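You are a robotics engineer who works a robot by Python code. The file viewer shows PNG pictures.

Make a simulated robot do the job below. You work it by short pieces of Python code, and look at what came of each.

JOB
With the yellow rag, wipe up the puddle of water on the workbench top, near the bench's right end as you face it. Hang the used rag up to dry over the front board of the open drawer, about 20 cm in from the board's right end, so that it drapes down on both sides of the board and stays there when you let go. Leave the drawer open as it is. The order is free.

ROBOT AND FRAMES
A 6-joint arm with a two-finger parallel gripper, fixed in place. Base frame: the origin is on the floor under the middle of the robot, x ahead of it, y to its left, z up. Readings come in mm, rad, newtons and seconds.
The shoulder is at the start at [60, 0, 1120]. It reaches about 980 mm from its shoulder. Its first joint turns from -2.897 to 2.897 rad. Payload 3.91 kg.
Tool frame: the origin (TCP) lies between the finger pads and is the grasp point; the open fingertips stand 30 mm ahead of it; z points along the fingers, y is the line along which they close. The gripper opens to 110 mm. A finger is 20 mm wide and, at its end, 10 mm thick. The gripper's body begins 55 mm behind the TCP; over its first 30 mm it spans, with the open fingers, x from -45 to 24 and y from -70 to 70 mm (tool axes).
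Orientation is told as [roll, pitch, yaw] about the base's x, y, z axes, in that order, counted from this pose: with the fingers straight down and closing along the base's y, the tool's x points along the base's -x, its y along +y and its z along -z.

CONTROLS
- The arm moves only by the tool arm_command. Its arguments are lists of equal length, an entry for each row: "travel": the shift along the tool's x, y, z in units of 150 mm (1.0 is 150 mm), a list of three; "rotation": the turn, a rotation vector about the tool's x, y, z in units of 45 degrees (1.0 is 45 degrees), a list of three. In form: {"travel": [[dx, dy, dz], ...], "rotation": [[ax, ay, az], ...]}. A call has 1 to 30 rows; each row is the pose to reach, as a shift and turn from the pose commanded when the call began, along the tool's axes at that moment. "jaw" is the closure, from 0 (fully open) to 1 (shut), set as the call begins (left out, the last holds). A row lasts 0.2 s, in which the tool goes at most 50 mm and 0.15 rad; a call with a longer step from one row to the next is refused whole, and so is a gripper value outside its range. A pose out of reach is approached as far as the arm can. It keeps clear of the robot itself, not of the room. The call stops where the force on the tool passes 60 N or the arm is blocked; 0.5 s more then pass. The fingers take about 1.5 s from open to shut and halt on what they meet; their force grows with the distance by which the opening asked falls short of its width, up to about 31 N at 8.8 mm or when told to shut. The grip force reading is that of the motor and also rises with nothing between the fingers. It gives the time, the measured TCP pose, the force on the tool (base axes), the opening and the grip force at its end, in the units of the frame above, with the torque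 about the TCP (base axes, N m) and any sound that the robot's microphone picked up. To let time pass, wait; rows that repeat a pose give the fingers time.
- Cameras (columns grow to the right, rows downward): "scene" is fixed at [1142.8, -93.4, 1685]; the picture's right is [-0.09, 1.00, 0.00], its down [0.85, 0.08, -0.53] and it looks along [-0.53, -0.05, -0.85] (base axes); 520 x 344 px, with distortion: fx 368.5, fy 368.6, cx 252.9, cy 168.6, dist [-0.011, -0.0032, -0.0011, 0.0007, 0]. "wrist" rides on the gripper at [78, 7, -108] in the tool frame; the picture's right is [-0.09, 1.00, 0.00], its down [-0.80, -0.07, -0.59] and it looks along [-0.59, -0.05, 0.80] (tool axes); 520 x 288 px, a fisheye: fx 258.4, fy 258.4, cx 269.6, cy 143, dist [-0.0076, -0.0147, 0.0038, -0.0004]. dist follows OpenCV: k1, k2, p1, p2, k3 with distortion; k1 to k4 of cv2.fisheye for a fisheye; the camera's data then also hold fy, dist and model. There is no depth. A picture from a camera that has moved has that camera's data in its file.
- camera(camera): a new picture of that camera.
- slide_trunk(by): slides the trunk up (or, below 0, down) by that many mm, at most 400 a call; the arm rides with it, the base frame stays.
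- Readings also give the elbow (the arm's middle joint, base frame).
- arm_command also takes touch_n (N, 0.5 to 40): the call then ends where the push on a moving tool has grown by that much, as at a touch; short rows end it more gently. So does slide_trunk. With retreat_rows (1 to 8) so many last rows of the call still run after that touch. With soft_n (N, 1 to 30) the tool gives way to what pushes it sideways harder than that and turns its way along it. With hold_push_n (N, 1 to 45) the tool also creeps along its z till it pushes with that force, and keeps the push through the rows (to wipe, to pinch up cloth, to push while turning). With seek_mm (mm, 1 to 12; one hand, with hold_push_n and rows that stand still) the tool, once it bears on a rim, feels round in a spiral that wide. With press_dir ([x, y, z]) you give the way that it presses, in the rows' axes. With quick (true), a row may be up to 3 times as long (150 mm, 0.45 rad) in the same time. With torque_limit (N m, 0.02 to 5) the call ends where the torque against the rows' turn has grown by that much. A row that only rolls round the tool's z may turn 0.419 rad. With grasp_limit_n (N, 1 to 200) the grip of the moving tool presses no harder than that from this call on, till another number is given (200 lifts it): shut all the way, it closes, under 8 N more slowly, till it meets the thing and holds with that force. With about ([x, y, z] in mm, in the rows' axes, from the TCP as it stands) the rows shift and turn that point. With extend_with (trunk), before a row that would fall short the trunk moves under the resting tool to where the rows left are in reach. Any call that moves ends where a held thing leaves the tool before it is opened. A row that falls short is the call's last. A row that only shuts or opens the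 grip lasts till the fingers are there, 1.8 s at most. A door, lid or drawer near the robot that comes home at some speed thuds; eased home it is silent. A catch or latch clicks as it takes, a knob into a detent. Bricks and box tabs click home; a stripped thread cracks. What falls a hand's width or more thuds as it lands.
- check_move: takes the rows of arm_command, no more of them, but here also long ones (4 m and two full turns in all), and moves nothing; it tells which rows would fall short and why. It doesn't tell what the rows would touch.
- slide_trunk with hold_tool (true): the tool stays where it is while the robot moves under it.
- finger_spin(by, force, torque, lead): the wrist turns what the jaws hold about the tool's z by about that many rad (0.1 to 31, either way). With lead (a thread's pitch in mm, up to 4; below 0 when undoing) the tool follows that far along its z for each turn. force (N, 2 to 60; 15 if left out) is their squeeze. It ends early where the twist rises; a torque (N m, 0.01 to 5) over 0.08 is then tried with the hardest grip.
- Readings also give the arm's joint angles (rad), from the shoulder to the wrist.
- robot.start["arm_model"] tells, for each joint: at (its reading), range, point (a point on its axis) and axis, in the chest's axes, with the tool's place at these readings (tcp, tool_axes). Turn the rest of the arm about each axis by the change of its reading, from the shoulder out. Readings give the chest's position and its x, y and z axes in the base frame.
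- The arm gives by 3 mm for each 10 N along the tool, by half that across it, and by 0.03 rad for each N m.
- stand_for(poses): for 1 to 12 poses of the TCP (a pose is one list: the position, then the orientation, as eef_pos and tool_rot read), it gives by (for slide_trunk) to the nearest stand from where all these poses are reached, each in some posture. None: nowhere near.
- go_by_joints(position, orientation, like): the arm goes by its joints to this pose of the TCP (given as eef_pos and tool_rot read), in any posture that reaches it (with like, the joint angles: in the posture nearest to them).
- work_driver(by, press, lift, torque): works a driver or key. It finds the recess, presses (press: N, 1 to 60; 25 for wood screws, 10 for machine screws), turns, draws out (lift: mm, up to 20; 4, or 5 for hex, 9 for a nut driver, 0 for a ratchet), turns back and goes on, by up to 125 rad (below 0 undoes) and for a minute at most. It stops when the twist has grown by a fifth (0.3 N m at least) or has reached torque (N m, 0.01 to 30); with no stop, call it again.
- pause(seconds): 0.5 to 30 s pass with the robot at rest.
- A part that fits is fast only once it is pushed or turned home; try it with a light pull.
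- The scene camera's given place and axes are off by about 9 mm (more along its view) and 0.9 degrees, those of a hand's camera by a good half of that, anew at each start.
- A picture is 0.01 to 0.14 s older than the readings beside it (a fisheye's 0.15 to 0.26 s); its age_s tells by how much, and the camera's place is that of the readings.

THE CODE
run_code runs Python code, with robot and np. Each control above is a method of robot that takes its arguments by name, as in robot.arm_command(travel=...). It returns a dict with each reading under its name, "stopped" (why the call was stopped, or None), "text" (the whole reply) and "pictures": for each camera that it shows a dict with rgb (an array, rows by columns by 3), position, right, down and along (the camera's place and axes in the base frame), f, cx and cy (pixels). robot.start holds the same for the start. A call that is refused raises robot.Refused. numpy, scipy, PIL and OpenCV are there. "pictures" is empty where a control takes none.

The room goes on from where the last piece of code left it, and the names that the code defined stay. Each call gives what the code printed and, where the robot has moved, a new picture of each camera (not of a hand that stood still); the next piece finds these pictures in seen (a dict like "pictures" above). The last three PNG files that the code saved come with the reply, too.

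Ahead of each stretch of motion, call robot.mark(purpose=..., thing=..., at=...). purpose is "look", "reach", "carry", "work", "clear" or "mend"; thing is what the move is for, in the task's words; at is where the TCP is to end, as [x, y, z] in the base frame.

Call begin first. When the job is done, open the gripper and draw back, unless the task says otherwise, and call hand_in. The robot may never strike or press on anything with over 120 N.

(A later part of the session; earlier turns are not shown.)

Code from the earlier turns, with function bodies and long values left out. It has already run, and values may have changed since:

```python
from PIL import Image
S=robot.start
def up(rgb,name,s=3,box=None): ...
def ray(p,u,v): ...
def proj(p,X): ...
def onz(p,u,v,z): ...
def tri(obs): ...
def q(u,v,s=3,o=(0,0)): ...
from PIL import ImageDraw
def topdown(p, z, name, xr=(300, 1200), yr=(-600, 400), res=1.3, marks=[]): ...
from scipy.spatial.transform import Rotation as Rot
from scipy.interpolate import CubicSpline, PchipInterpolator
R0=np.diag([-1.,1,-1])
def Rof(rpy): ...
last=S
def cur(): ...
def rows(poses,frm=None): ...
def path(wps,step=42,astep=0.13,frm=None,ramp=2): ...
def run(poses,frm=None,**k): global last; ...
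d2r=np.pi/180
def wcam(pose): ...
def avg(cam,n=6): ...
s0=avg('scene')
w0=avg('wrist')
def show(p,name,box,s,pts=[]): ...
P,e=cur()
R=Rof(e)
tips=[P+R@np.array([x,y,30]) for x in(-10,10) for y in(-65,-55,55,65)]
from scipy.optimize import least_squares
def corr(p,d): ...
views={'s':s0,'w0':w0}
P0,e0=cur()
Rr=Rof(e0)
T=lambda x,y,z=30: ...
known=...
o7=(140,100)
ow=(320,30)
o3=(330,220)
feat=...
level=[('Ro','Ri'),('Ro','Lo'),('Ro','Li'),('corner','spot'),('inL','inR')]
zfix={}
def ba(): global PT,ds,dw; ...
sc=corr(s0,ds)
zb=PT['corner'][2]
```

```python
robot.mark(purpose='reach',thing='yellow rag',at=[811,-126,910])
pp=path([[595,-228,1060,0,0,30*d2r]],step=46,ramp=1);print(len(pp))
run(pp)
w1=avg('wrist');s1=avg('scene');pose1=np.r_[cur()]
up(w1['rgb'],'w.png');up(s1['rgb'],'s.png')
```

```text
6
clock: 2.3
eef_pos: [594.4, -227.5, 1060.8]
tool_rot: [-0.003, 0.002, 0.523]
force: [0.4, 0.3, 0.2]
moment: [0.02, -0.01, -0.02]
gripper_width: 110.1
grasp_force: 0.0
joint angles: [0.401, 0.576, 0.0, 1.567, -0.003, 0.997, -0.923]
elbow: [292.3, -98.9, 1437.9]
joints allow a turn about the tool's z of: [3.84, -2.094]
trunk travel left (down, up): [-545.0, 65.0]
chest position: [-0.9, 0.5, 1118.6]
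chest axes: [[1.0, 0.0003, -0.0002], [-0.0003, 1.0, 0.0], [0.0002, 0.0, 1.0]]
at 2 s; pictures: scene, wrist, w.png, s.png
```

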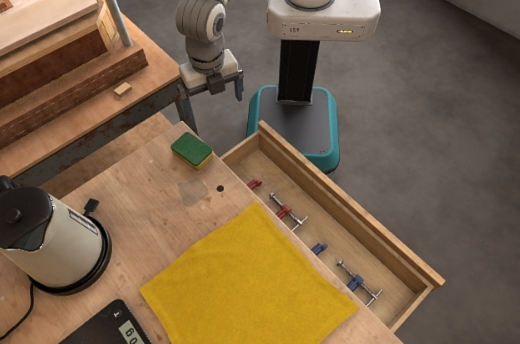

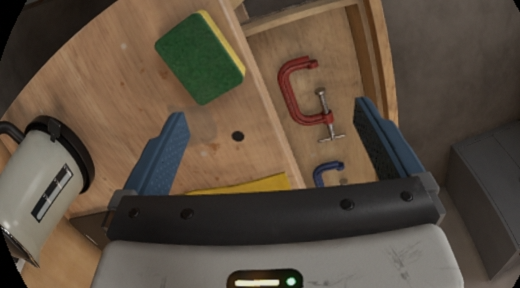

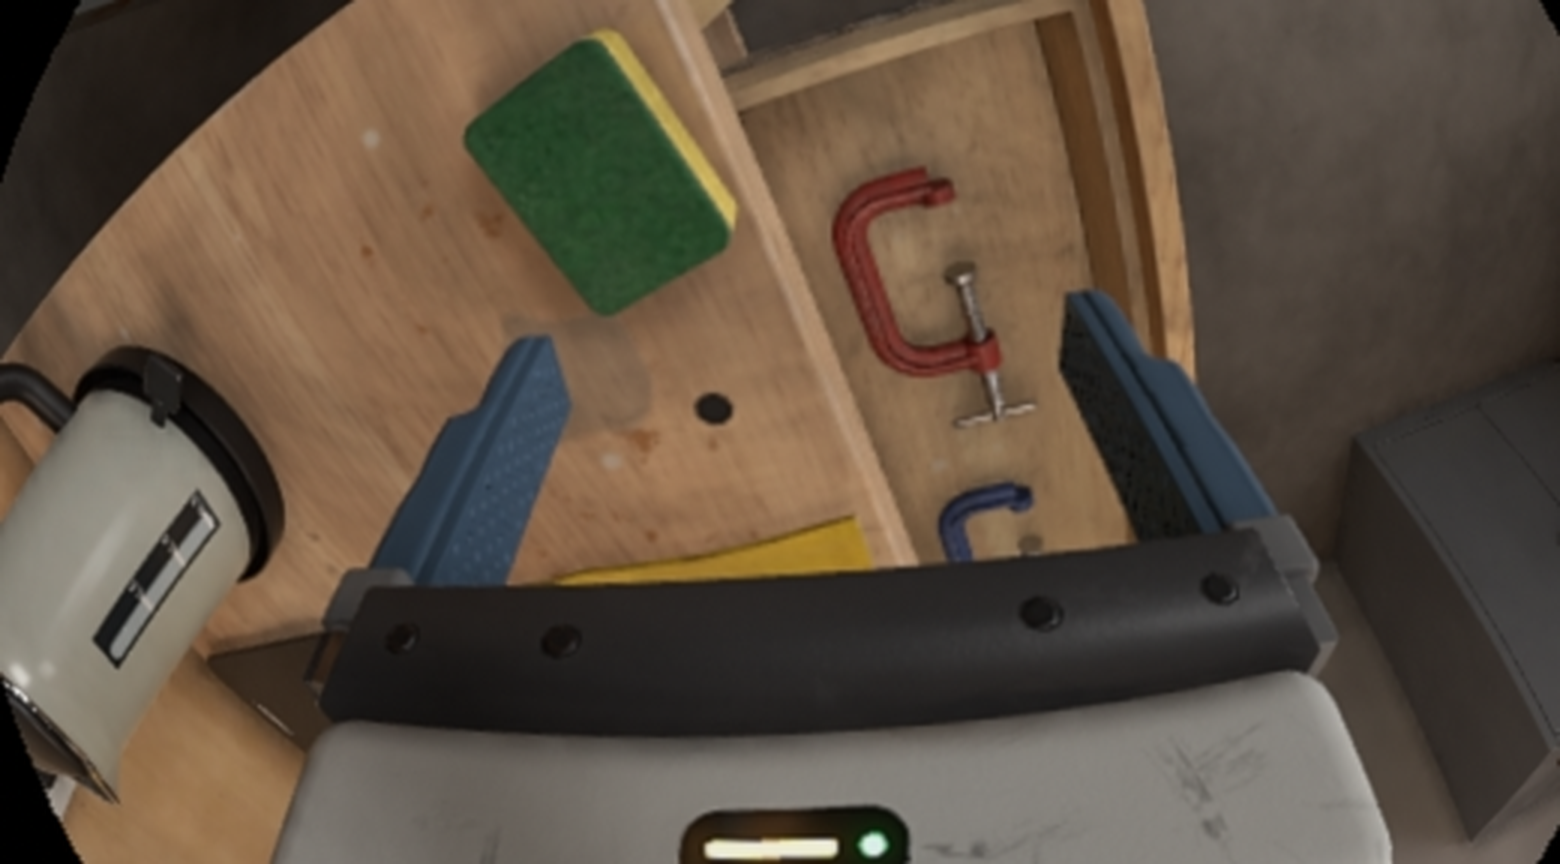

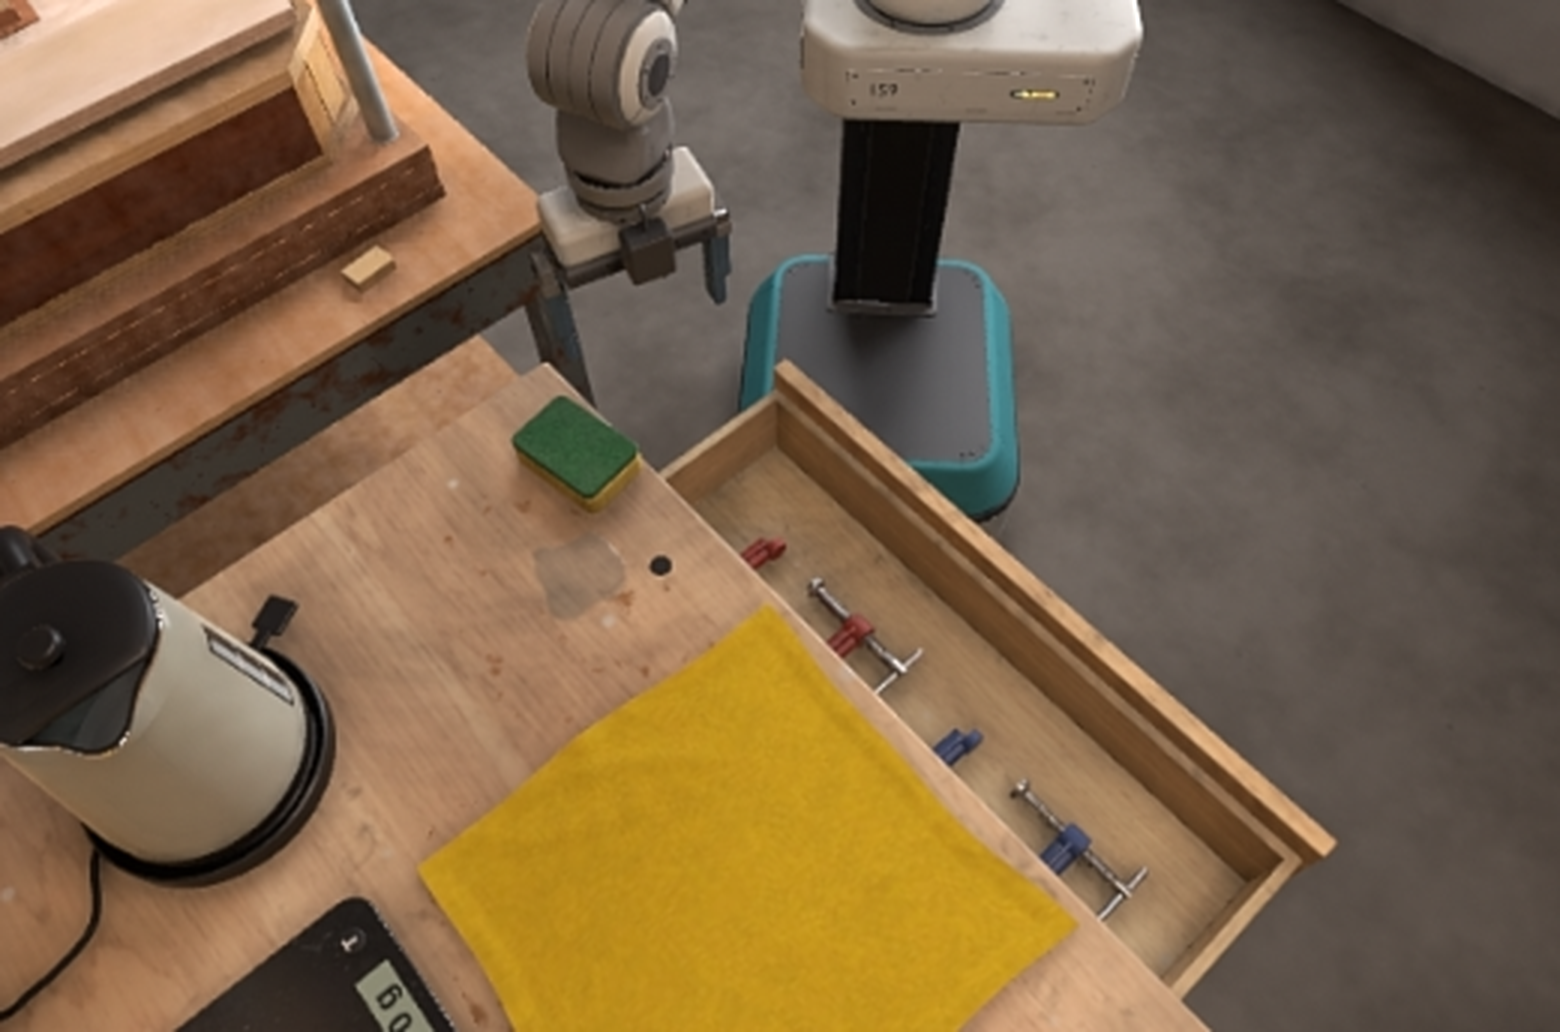

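```python
views['w1']=w1
feat['spot'].append(('w1',q(371,138)))
feat['hole']=[('s',q(562,619,7,o7)),('w1',q(714,408))]
feat['spot2']=[('s',q(439,749,7,o7)),('w1',q(612,461))]
feat['spot3']=[('s',q(66,557,7,o7)),('w1',q(367,252))]
feat['spot4']=[('s',q(525,866,7,o7)),('w1',q(652,535))]
feat['ragA']=[('s',q(812,703,7,o7)),('w1',q(855,516))]
feat['clampT']=[('s',q(1120,857,7,o7)),('w1',q(997,413))]
feat['clampP']=[('s',q(923,668,7,o7)),('w1',q(961,274))]
feat['inR'].append(('w1',q(1073,12)))
feat['flR']=[('s',q(835,342,7,o7)),('w1',q(1034,20))]
feat['sp1'].append(('w1',q(590,36)))
feat['sp4']=[('s',q(392,463,7,o7)),('w1',q(607,317))]
feat['sw']=[('s',q(275,615)),('w1',q(162,380))]
level+= [('spot','hole'),('spot','spot2'),('spot','spot3'),('spot','spot4'),('flR','flL'),('sp1','sp4')]
R1=Rof(pose1[3:]);known.append(('s',q(720,304),pose1[:3]+R1@np.array([-9,58,30]),1.0))
ba()
sc=corr(s0,ds);zb=PT['hole'][2]
for n,uv in dict(ragB=(420,867),ragC=(1077,924),pud=(578,577),edge=(1210,1030)).items():
    print(n,onz(sc,*q(*uv),zb))
pud=np.array([onz(sc,*q(*uv,7,o7),zb) for uv in[(265,587),(340,572),(395,543),(440,560),(478,615),(475,655),(420,695),(385,735),(330,750),(298,725),(285,660)]]);print(pud)
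topdown(sc,zb,'td.png',(550,900),(-480,-60),3,pud)
```

```text
cost 22.135339106205755 ds [1.21, 4.59, 4.54, -0.91, -0.12, 1.45] dw [-1.71, -2.59, -7.39, -0.27, 0.67, 0.38]
res [ 0.2  0.9  0.6 -1.7 -0.2  2.6 -0.6 -0.9 -1.8 -0.8  2.   1.1  0.5 -0.4
 -0.5 -0.3  0.6  0.3  0.3 -0.1 -1.  -0.1 -1.  -0.4 -0.5 -1.   0.1 -0.4
 -0.   0.2  0.5 -0.2 -0.3  0.1 -0.8 -0.4  0.4  0.2  0.1 -0.  -0.3 -0.2
  0.3 -0.  -0.9 -0.5  0.4  0.3 -2.   2.1  0.8 -0.3  0.1  0.1 -0.   0.1
  0.  -0.1 -0.2  0.1  0.4  0.  -0.9 -0.3  1.6 -0.8 -0.8  0.4 -0.3 -0.2
  1.2  1.3 -0.2 -0.1  0.1 -0.  -0.1  0.3  0.1 -0.1  0.4 -0.  -0.3 -0.
  0.4  0.3 -0.2 -0.1  0.3 -0.1 -0.2  0.  -0.7  0.2  0.4  0.1 -1.3  0.5
  1.   0.1 -0.5  0.2  0.4  0.   2.1  1.2 -0.3 -0.7  1.5  0.2 -0.4 -0.2
 -0.  -0.   0.   0.   0.3 -0.1 -0.2 -0.3 -0.  -0.2 -0.  -0.1  0.   0.4
 -0.1]
corner [ 519.7 -345.1  877.1]
Ro [ 461.3 -125.6  824.1]
Ri [ 472.5 -137.3  823.7]
Lo [902.8 318.9 824.2]
Li [914.8 306.2 824.3]
sp1 [ 578.8 -315.9  906.4]
spot [ 656.4 -402.8  877.4]
inL [910.5 287.5 796.4]
inR [ 492.2 -133.8  796.5]
flL [912.7 282.9 726.7]
block [ 325.5 -593.5  786.2]
hole [ 725.2 -214.4  877.6]
spot2 [ 777.2 -250.2  877.4]
spot3 [ 711.  -394.6  877.5]
spot4 [ 818.  -215.8  877.4]
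ragA [ 754.9 -125.3  882.5]
clampT [743.5  -7.6 736.6]
clampP [663.6 -86.8 734. ]
flR [ 502.3 -127.7  727.1]
sp4 [ 681.9 -274.8  906.5]
sw [ 805.5 -501.   914.1]
ragB [ 977.5 -358.2  877.6]
ragC [985.6 103.9 877.6]
pud [ 739.9 -280.7  877.6]
edge [1047.3  185.9  877.6]
[[ 718.4 -321.5  877.6]
 [ 710.7 -295.7  877.6]
 [ 697.7 -277.9  877.6]
 [ 703.7 -260.7  877.6]
 [ 724.9 -244.2  877.6]
 [ 740.7 -243.2  877.6]
 [ 757.4 -260.2  877.6]
 [ 773.3 -270.1  877.6]
 [ 780.1 -288.1  877.6]
 [ 771.4 -300.7  877.6]
 [ 746.8 -309.4  877.6]]
at 2 s; pictures: td.png
```

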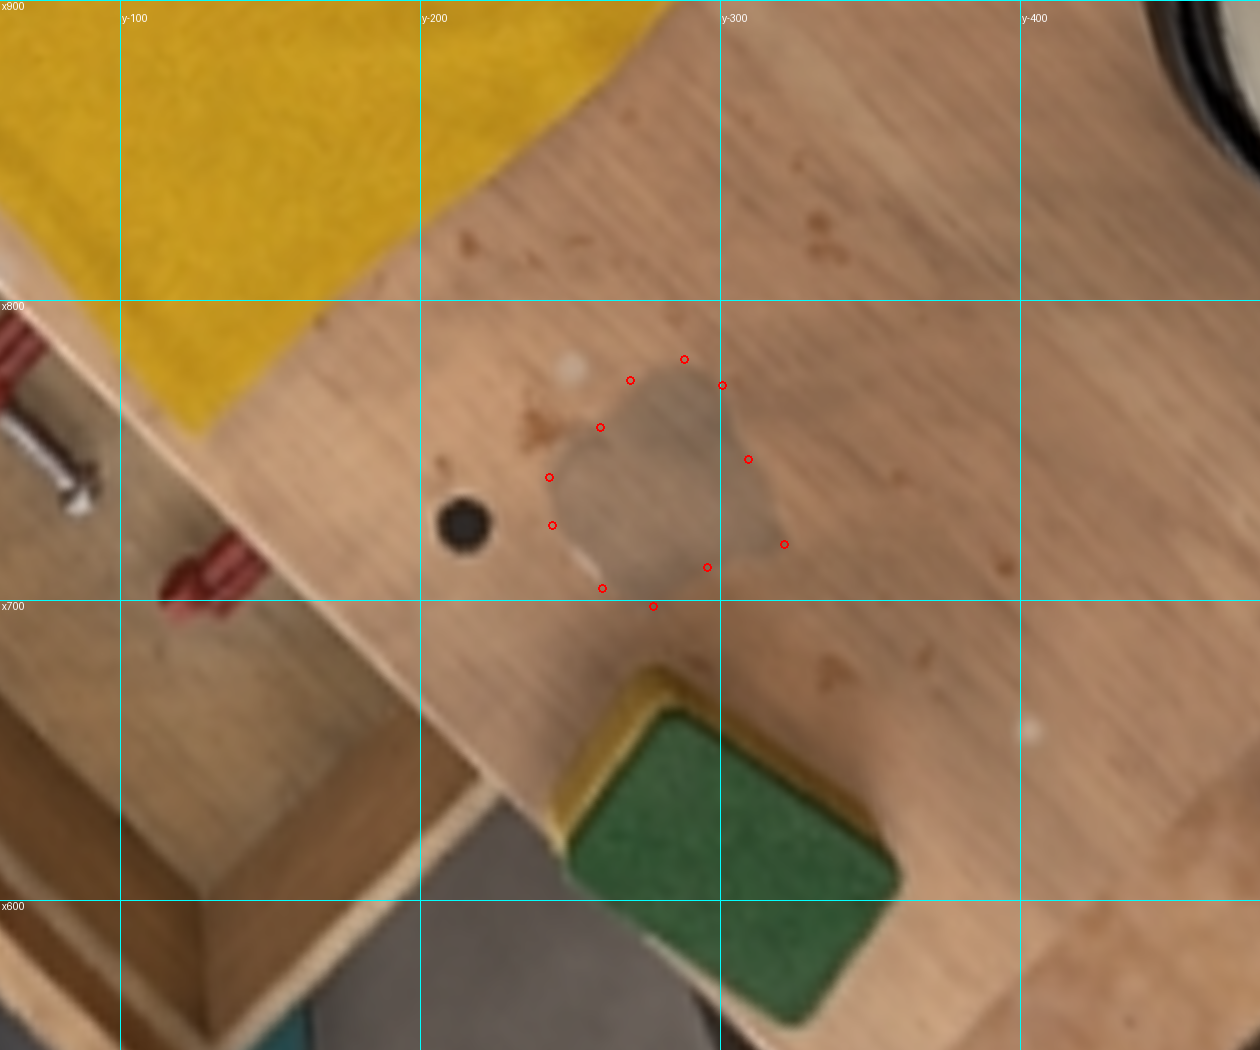

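```python
for x in (812,816,820,824):
    for t in (0,-1.5):
        print(x,t,robot.check_move(**rows([[x,-125,908,t*d2r,0,90*d2r]]))['text'][:110])
print(Rof([-.1,0,90*d2r])[:,2].tolist())
for t in (0,2,4,6):
    print(t,robot.check_move(**rows([[775,-320,908,t*d2r,0,90*d2r]]))['text'][:110])
```

```text
812 0 every row is in reach
812 -1.5 every row is in reach
816 0 every row is in reach
816 -1.5 every row is in reach
820 0 every row is in reach
820 -1.5 every row is in reach
824 0 every row is in reach
824 -1.5 every row is in reach
[0.09983341664682815, -1.3877787807814457e-17, -0.9950041652780257]
0 would fall short: row 1 (row 1: the arm is stretched; short by 12.0 mm and 0.052 rad; no clear posture reaches
2 would fall short: row 1 (row 1: the arm is stretched; short by 20.0 mm and 0.087 rad; no clear posture reaches
4 would fall short: row 1 (row 1: the arm is stretched; short by 28.0 mm and 0.105 rad; no clear posture reaches
6 would fall short: row 1 (row 1: the arm is stretched; short by 33.0 mm and 0.14 rad; no clear posture reaches
at 2 s; pictures: scene, wrist
```

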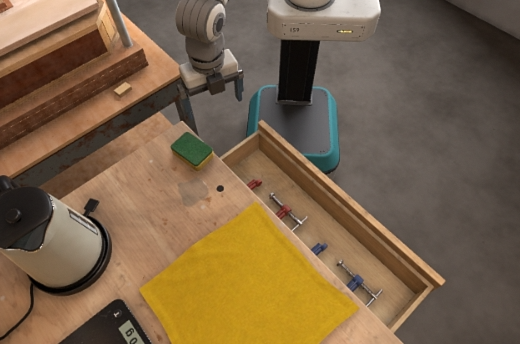

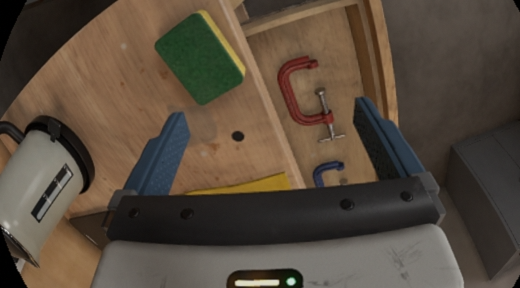

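```python
robot.mark(purpose='reach',thing='yellow rag',at=[817,-125,910])
pp=path([[785,-138,968,0,0,84*d2r],[817,-125,924,0,0,90*d2r]],step=44,ramp=1);print(pp)
run(pp,jaw=0.47)
w2=avg('wrist');s2=avg('scene');pose2=np.r_[cur()]
up(w2['rgb'],'w.png');up(s2['rgb'],'s.png')
```

```text
[[ 604.4 -222.4 1060.5   -0.     0.     0.6]
 [ 625.1 -211.8 1057.8   -0.     0.     0.7]
 [ 646.9 -201.  1052.3   -0.     0.     0.8]
 [ 670.  -189.9 1043.7   -0.     0.     1. ]
 [ 694.6 -178.3 1031.6   -0.     0.     1.1]
 [ 721.  -166.2 1015.7   -0.     0.     1.2]
 [ 749.5 -153.4  995.8   -0.     0.     1.3]
 [ 780.2 -140.1  971.9   -0.     0.     1.4]
 [ 806.  -129.4  941.2    0.     0.     1.5]
 [ 817.  -125.   924.     0.     0.     1.6]]
clock: 4.8
eef_pos: [815.6, -123.6, 924.7]
tool_rot: [-0.002, 0.0, 1.571]
force: [0.3, -0.4, -0.5]
moment: [0.0, 0.0, 0.02]
gripper_width: 58.4
grasp_force: 0.1
joint angles: [0.164, 1.325, 0.0, 0.487, 0.002, 1.33, -1.737]
elbow: [451.8, -64.0, 1182.7]
joints allow a turn about the tool's z of: [4.712, -1.222]
trunk travel left (down, up): [-545.0, 65.0]
chest position: [-0.7, 0.4, 1118.7]
chest axes: [[1.0, 0.0002, -0.0003], [-0.0002, 1.0, 0.0001], [0.0003, -0.0001, 1.0]]
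at 5 s; pictures: scene, wrist, w.png, s.png
```

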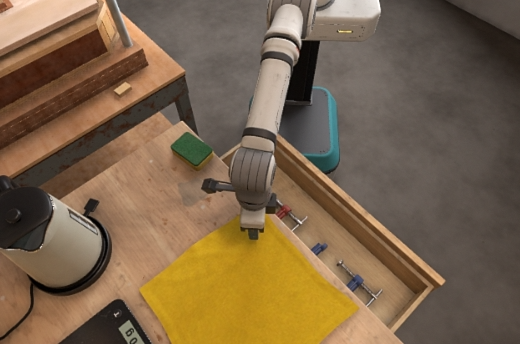

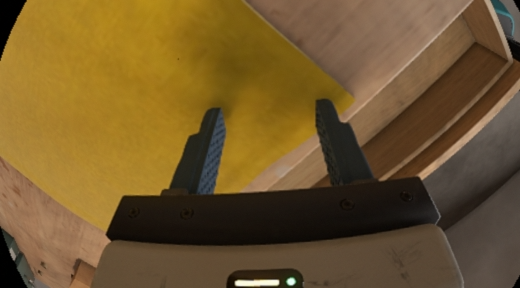

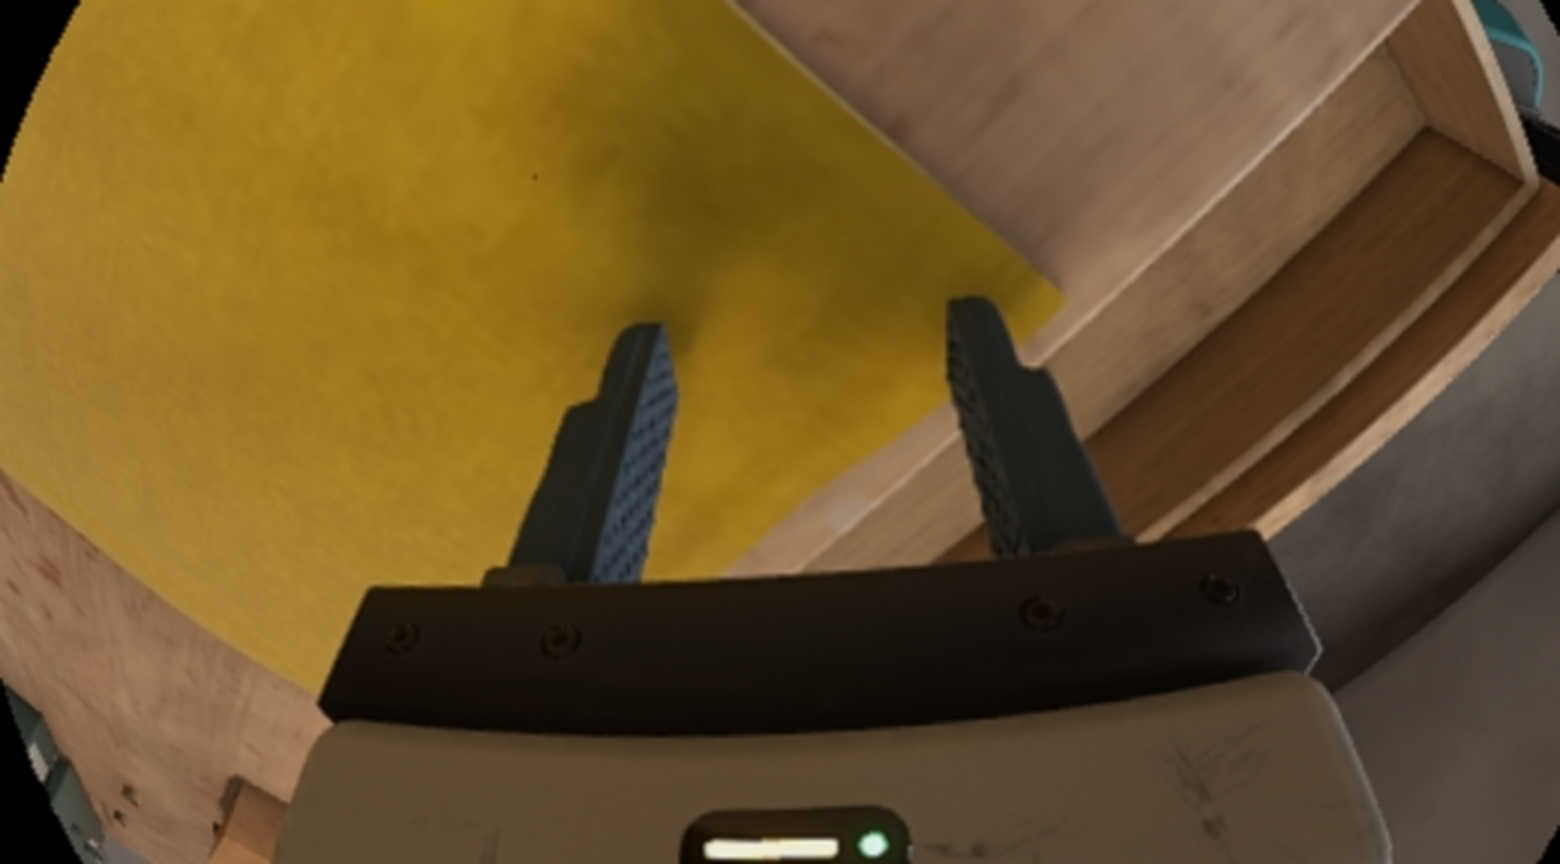

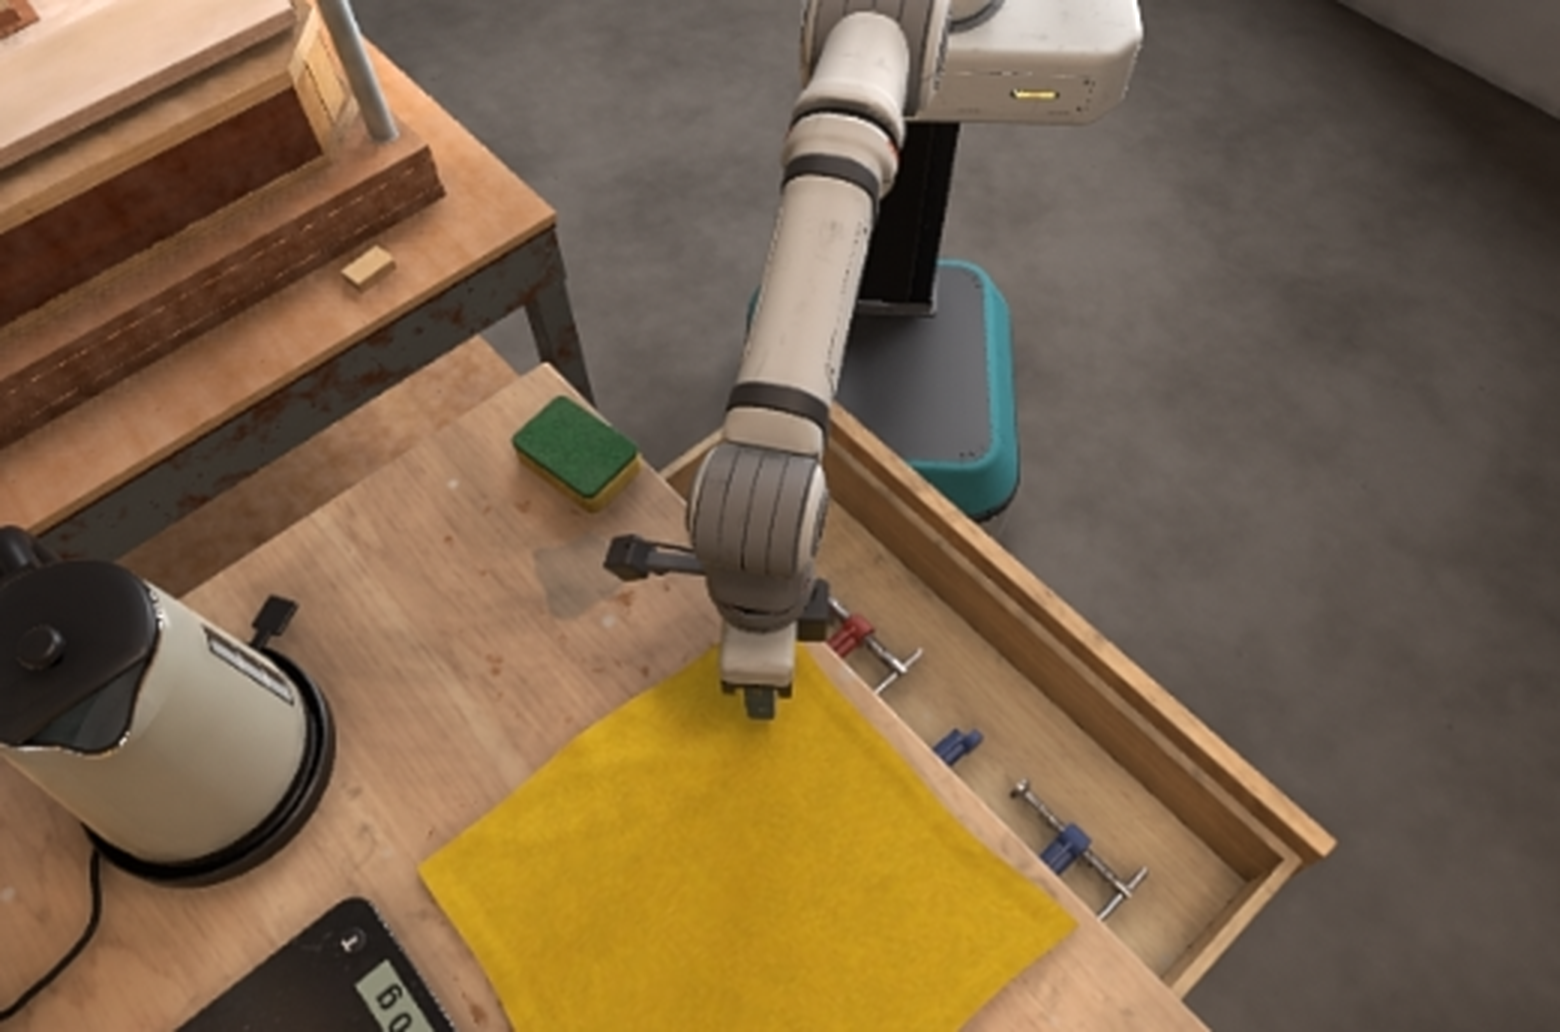

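```python
views['w2']=w2
feat['ragA'].append(('w2',q(1066,296)))
feat['inR'].append(('w2',q(1524,182)))
feat['flR'].append(('w2',q(1427,126)))
ba()
```

```text
cost 31.742374164318942 ds [4.14, 6.65, 3.91, -0.88, -0.41, 1.77] dw [-0.96, -3.26, -8.0, -0.53, 0.25, 0.37]
res [ 0.8  1.3  0.5 -1.6 -0.7  3.2 -0.3 -1.1 -2.  -1.6  0.8  1.1  0.7 -0.2
 -0.5 -0.6  1.2  0.4  0.9 -0.1 -0.7 -0.1 -0.7 -0.5 -0.3 -1.5 -0.2 -0.6
  0.1  0.2  0.4 -0.1 -0.2  0.  -1.  -0.2  0.5  0.1  0.  -0.  -0.1 -0.1
  0.2 -0.  -0.7 -0.4  0.6  0.2 -0.9  1.5  0.4 -0.3 -0.   0.1  0.7 -0.4
 -0.6 -0.  -0.3  0.1  0.6  0.1 -1.  -0.   1.9 -0.5 -2.  -0.1 -0.1  0.5
 -0.4 -0.2  1.6  1.5 -0.1 -0.1  0.1 -0.   0.1  0.1 -0.  -0.1  0.5  0.
 -0.3 -0.1  0.4  0.3 -0.2 -0.2  0.3  0.  -0.2 -0.1 -0.   0.7  0.6  0.5
  0.2 -0.3 -0.9  0.4  0.8  0.1 -0.2  0.1  0.2  0.   0.4  0.4 -3.1 -4.6
 -0.5  4.3  1.6  0.2 -0.4 -0.2 -0.2 -0.1  0.2  0.   0.3 -0.  -0.2 -0.4
 -0.1 -0.1 -0.  -0.1 -0.   0.4 -0.2]
corner [ 520.3 -347.2  877.8]
Ro [ 462.9 -127.6  823. ]
Ri [ 474.1 -139.3  822.7]
Lo [906.3 315.  823.1]
Li [918.2 302.4 823.2]
sp1 [ 579.4 -317.2  906.5]
spot [ 657.1 -404.9  878.2]
inL [913.8 283.5 795.6]
inR [ 494.3 -135.9  795.7]
flL [916.1 278.3 726.4]
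block [ 325.1 -595.7  787.8]
hole [ 726.7 -216.   878.3]
spot2 [ 778.9 -252.   878.2]
spot3 [ 711.9 -396.7  878.3]
spot4 [ 819.9 -217.7  878.2]
ragA [ 757.6 -126.1  882.6]
clampT [746.3 -10.1 737.5]
clampP [666.1 -89.1 734.9]
flR [ 502.5 -133.6  726.8]
sp4 [ 683.1 -276.2  906.6]
sw [ 806.1 -503.5  915.9]
at 5 s; pictures: none, as the robot has not moved
```

```python
Y=90*d2r
run([[818,-125,920,0,0,Y],[820,-125,916,0,0,Y],[820,-125,913,0,0,Y],[820,-125,911,0,0,Y],[820,-125,909,0,0,Y],[820,-125,907,0,0,Y],[820,-125,905,0,0,Y],[820,-125,903,0,0,Y],[820,-125,901,0,0,Y]],frm=(np.array([817,-125,924.]),np.array([0,0,Y])),touch_n=4)
```

```text
clock: 6.3
eef_pos: [820.1, -125.0, 913.8]
tool_rot: [-0.004, 0.0, 1.57]
force: [-0.3, -0.9, 2.1]
moment: [0.03, 0.01, 0.01]
gripper_width: 58.4
grasp_force: 0.1
joint angles: [0.164, 1.367, 0.0, 0.426, 0.002, 1.346, -1.735]
elbow: [455.4, -63.4, 1164.2]
joints allow a turn about the tool's z of: [4.712, -1.222]
trunk travel left (down, up): [-545.0, 65.0]
chest position: [-1.0, 0.5, 1118.6]
chest axes: [[1.0, 0.0002, 0.0], [-0.0002, 1.0, 0.0], [0.0, 0.0, 1.0]]
stopped in row 5: the force on the tool changed by as much as was asked; the commanded pose now lies on the row's line, as far along as the tool got
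at 6 s; pictures: scene, wrist
```

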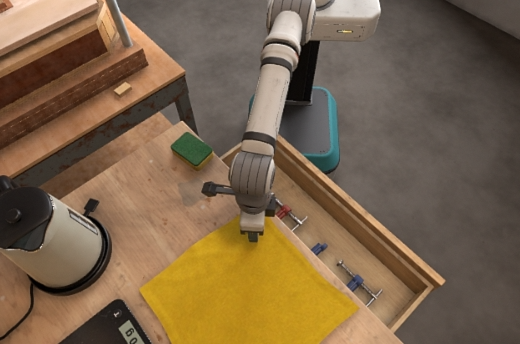

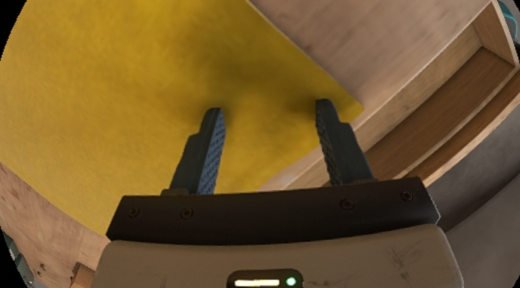

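```python
robot.mark(purpose='reach',thing='yellow rag',at=[820,-125,913])
Z=[0,0,0]
last=robot.arm_command(travel=[Z]*2,rotation=[Z]*2,hold_push_n=6);print(last['text'])
last=robot.arm_command(travel=[Z]*5,rotation=[Z]*5,hold_push_n=6,jaw=1);print(last['text'])
w3=avg('wrist',3);up(w3['rgb'],'w.png')
```

```text
clock: 7.0
eef_pos: [818.6, -125.0, 913.6]
tool_rot: [-0.004, 0.0, 1.574]
force: [-0.1, -0.4, 4.4]
mean force: [-0.49, 0.24, 3.19]
moment: [-0.02, 0.02, 0.01]
gripper_width: 58.4
grasp_force: 0.0
joint angles: [0.164, 1.368, 0.0, 0.424, 0.002, 1.346, -1.735]
elbow: [453.9, -65.6, 1161.9]
joints allow a turn about the tool's z of: [4.712, -1.222]
trunk travel left (down, up): [-545.0, 65.0]
chest position: [-1.2, 0.5, 1118.7]
chest axes: [[1.0, 0.0002, 0.0001], [-0.0002, 1.0, -0.0001], [-0.0001, 0.0001, 1.0]]
clock: 9.6
eef_pos: [819.4, -123.9, 914.0]
tool_rot: [-0.006, -0.005, 1.571]
force: [-1.0, -0.2, 6.4]
mean force: [-1.23, 0.22, 5.99]
moment: [0.01, 0.02, 0.0]
gripper_width: 4.9
grasp_force: 20.3
joint angles: [0.164, 1.372, 0.0, 0.417, 0.007, 1.349, -1.737]
elbow: [455.3, -62.6, 1161.1]
joints allow a turn about the tool's z of: [4.712, -1.222]
trunk travel left (down, up): [-545.0, 65.0]
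chest position: [-1.5, 0.6, 1118.6]
chest axes: [[1.0, 0.0002, 0.0004], [-0.0002, 1.0, -0.0001], [-0.0004, 0.0001, 1.0]]
at 10 s; pictures: scene, wrist, w.png
```

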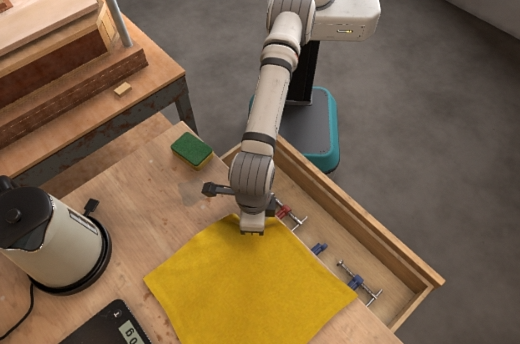

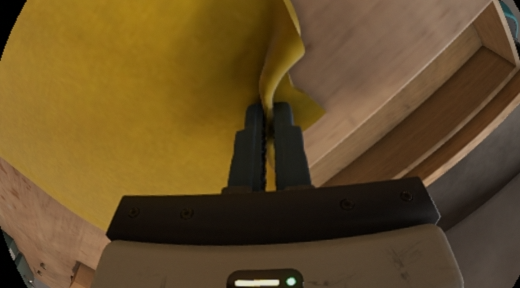

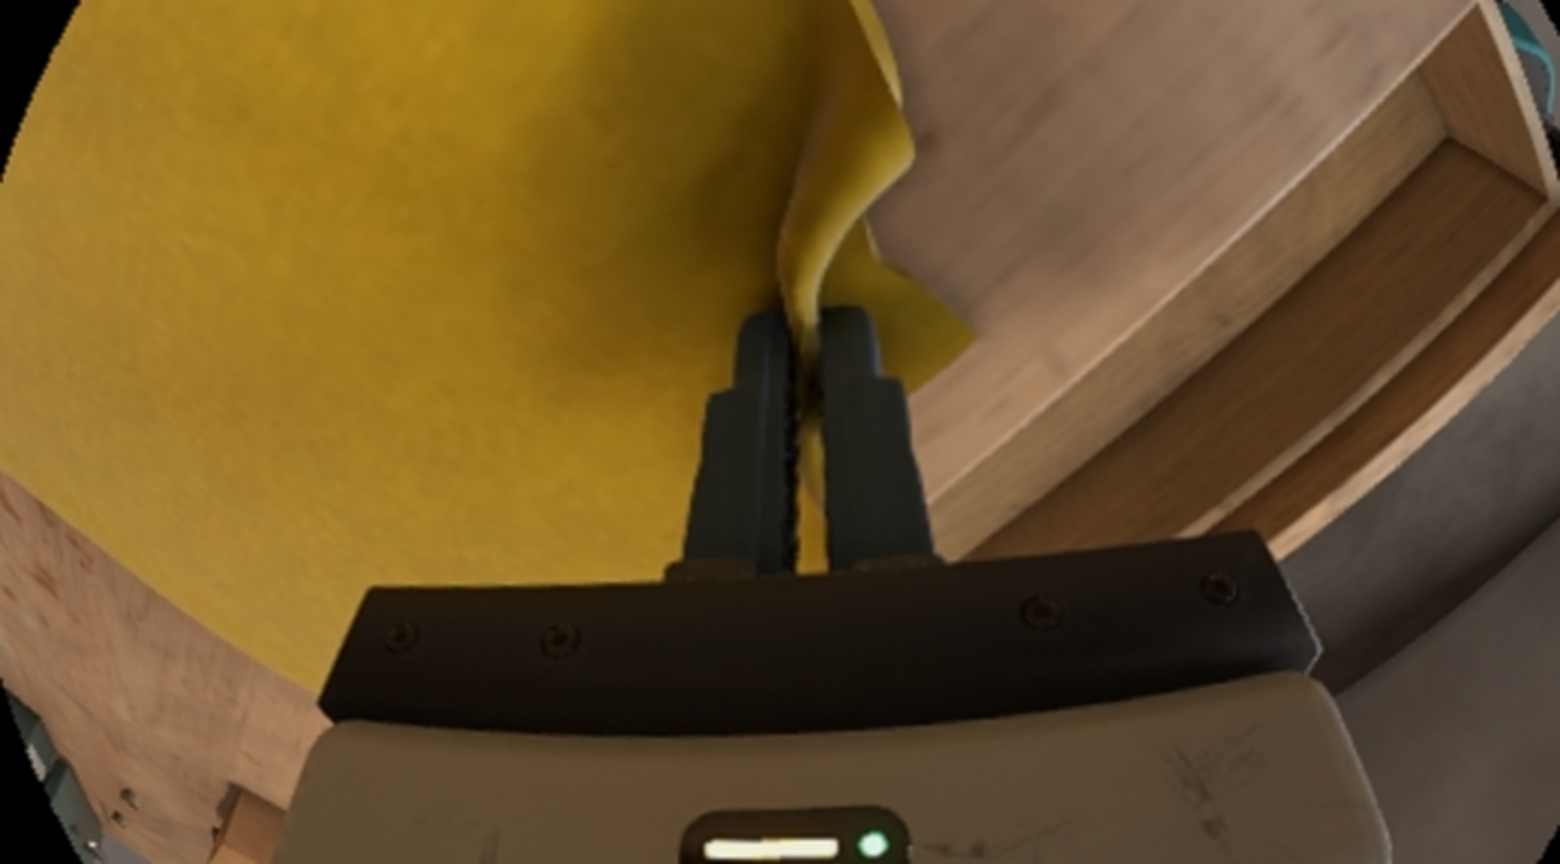

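```python
robot.mark(purpose='carry',thing='yellow rag',at=[764,-245,916])
tl=-2*d2r
pp=path([[808,-145,934,-.5*d2r,0,Y],[780,-205,938,-1.5*d2r,0,Y],[764,-245,916,tl,0,Y]],step=28,ramp=1);print(pp)
run(pp)
w3=avg('wrist',3);up(w3['rgb'],'w.png');s3=avg('scene',3);up(s3['rgb'],'s.png',4,(60,100,400,344))
```

```text
[[ 815.5 -130.9  923.3   -0.    -0.     1.6]
 [ 805.8 -149.4  934.7   -0.     0.     1.6]
 [ 795.1 -171.5  936.8   -0.     0.     1.6]
 [ 784.9 -193.8  937.9   -0.     0.     1.6]
 [ 775.3 -216.2  935.8   -0.     0.     1.6]
 [ 767.4 -235.9  923.5   -0.     0.     1.6]
 [ 764.  -245.   916.    -0.     0.     1.6]]
clock: 11.5
eef_pos: [764.3, -245.6, 913.9]
tool_rot: [-0.027, 0.003, 1.572]
force: [-0.1, 1.0, 3.1]
moment: [0.03, 0.02, -0.01]
gripper_width: 4.9
grasp_force: 20.1
joint angles: [0.337, 1.192, 0.0, 0.791, 0.007, 1.131, -1.913]
elbow: [423.9, -128.4, 1231.2]
joints allow a turn about the tool's z of: [4.887, -1.047]
trunk travel left (down, up): [-545.0, 65.0]
chest position: [-1.0, 0.5, 1118.7]
chest axes: [[1.0, 0.0001, -0.0001], [-0.0001, 1.0, 0.0], [0.0001, 0.0, 1.0]]
at 11 s; pictures: scene, wrist, w.png, s.png
```

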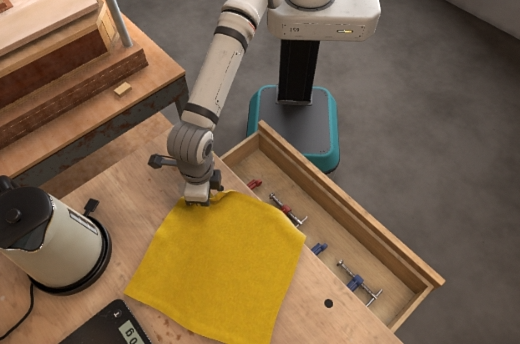

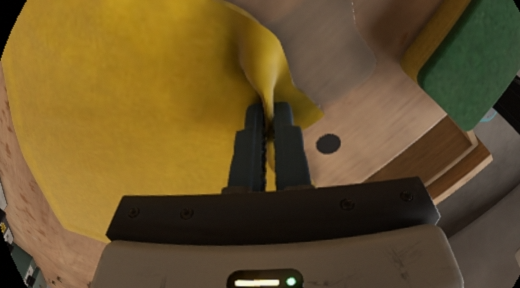

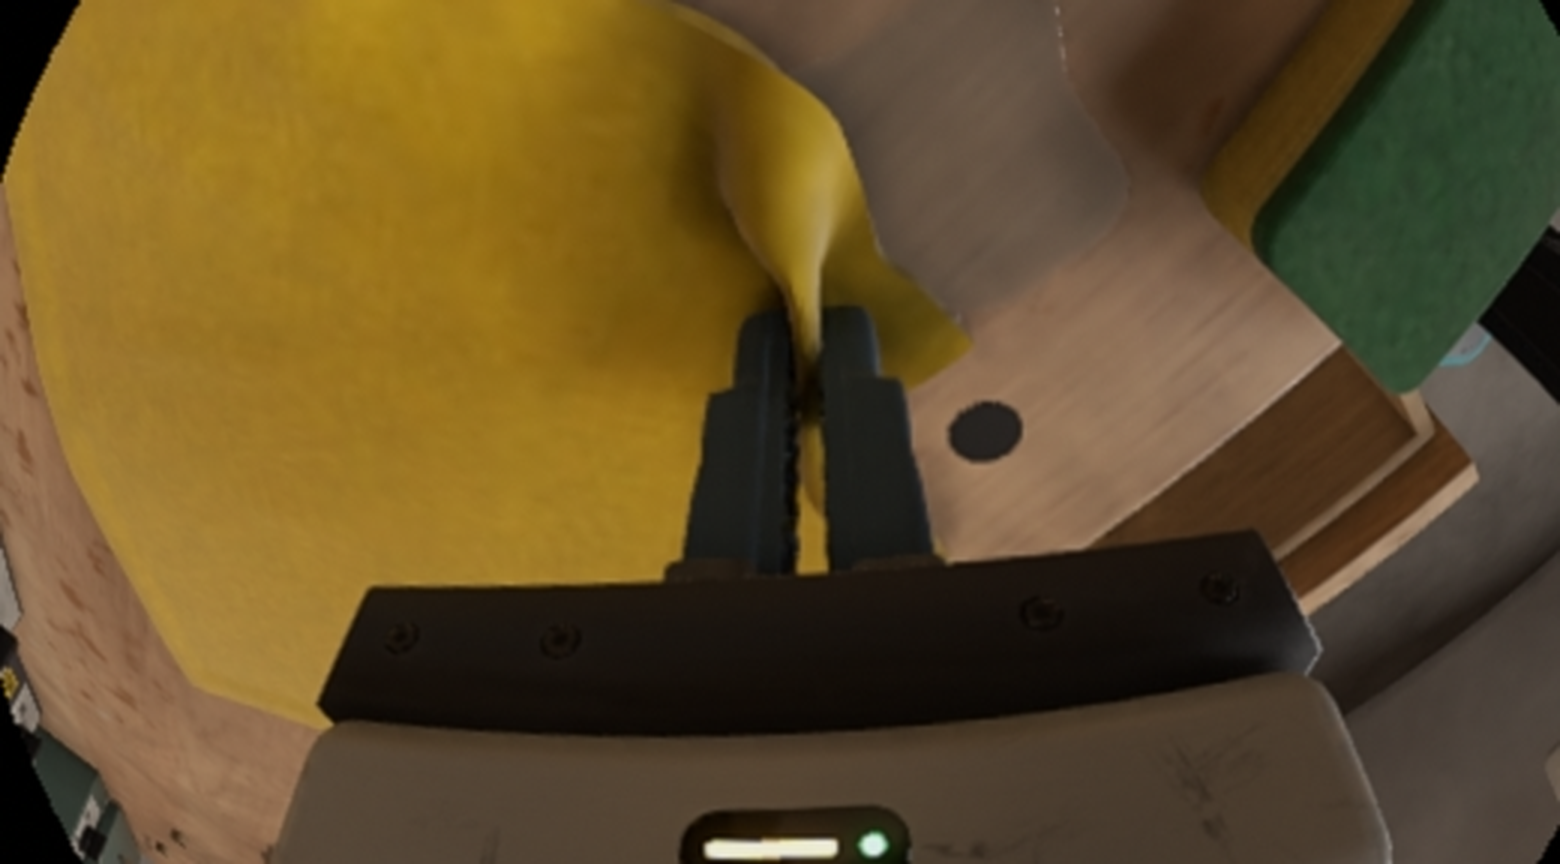

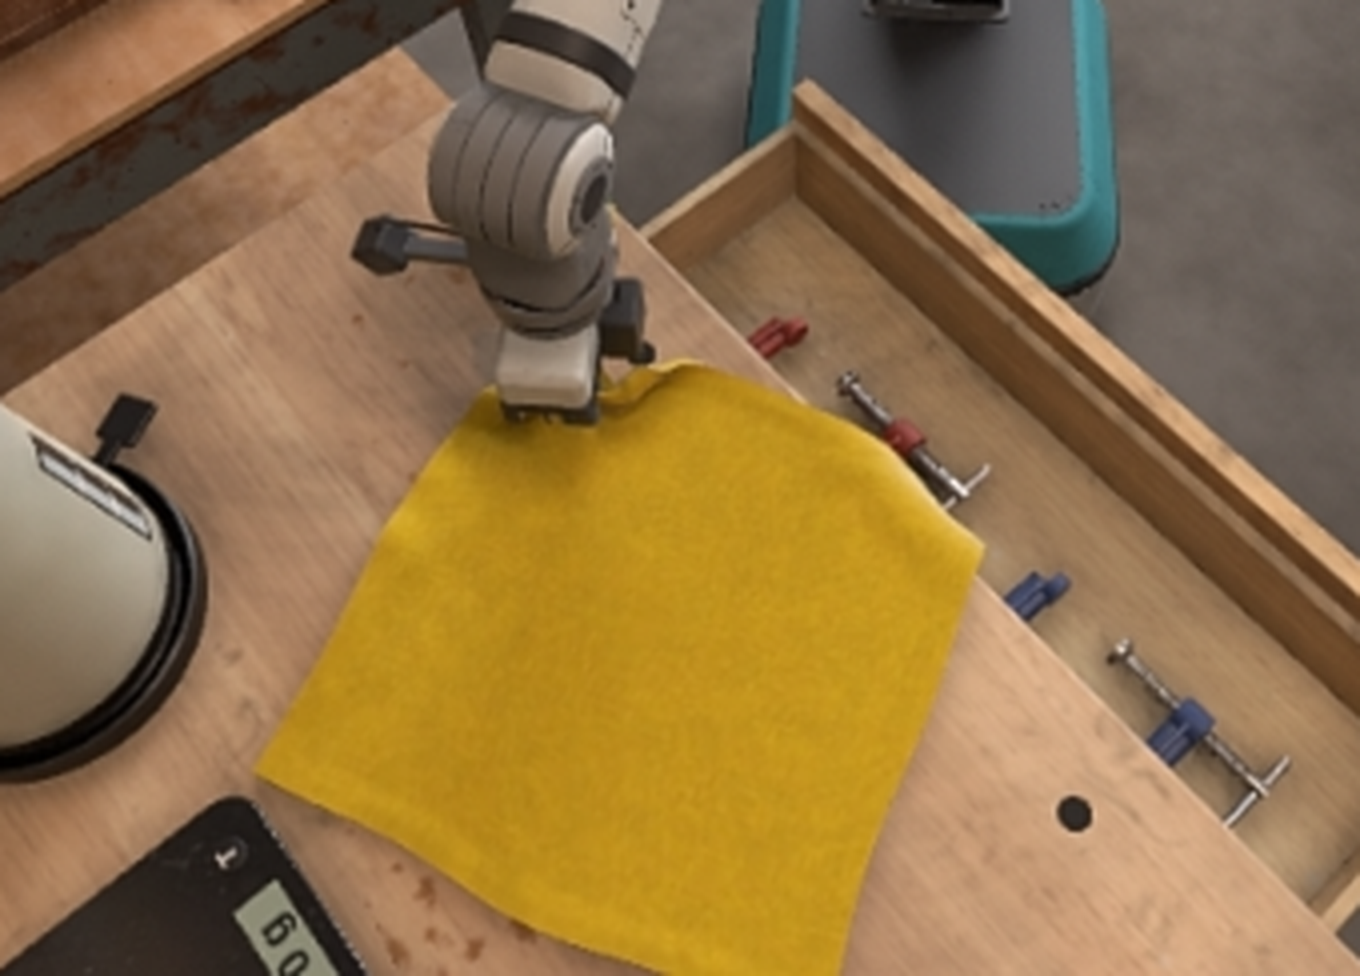

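```python
wc=corr(w3,dw)
for n,uv in dict(pudnear=(1130,185),sponge=(1200,185),flap=(973,345),hole=(985,431),pudl=(975,320)).items(): print(n,onz(wc,*q(*uv),880))
robot.mark(purpose='work',thing='puddle of water',at=[742,-243,913])
z=913.9;e=[tl,0,Y]
xy=[(765,-255),(766,-270),(766,-285),(764,-300),(759,-313),(751,-318),(745,-311),(744,-297),(744,-282),(744,-267),(744,-253),(742,-243)]
pp=[[x,y,z,*e] for x,y in xy];frm=(np.array([764,-245,z]),np.array(e))
print(robot.check_move(**rows(pp,frm))['text'])
run(pp,frm,hold_push_n=5)
w4=avg('wrist',3);up(w4['rgb'],'w.png');s4=avg('scene',3);up(s4['rgb'],'s.png',4,(60,100,400,344))
```

```text
pudnear [ 697.6 -278.5  880. ]
sponge [ 681.3 -278.8  880. ]
flap [ 730.3 -241.7  880. ]
hole [ 726.6 -217.8  880. ]
pudl [ 730. -248.  880.]
every row is in reach
clock: 14.3
eef_pos: [740.1, -245.1, 913.8]
tool_rot: [-0.028, 0.008, 1.573]
force: [-0.2, -3.5, 4.1]
moment: [-0.06, 0.02, 0.01]
gripper_width: 4.9
grasp_force: 19.9
joint angles: [0.346, 1.112, 0.0, 0.958, 0.002, 1.04, -1.918]
elbow: [415.3, -129.2, 1262.4]
joints allow a turn about the tool's z of: [4.887, -1.047]
trunk travel left (down, up): [-545.0, 65.0]
chest position: [-1.2, 0.5, 1118.6]
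chest axes: [[1.0, 0.0001, 0.0001], [-0.0001, 1.0, -0.0001], [-0.0001, 0.0001, 1.0]]
at 14 s; pictures: scene, wrist, w.png, s.png
```

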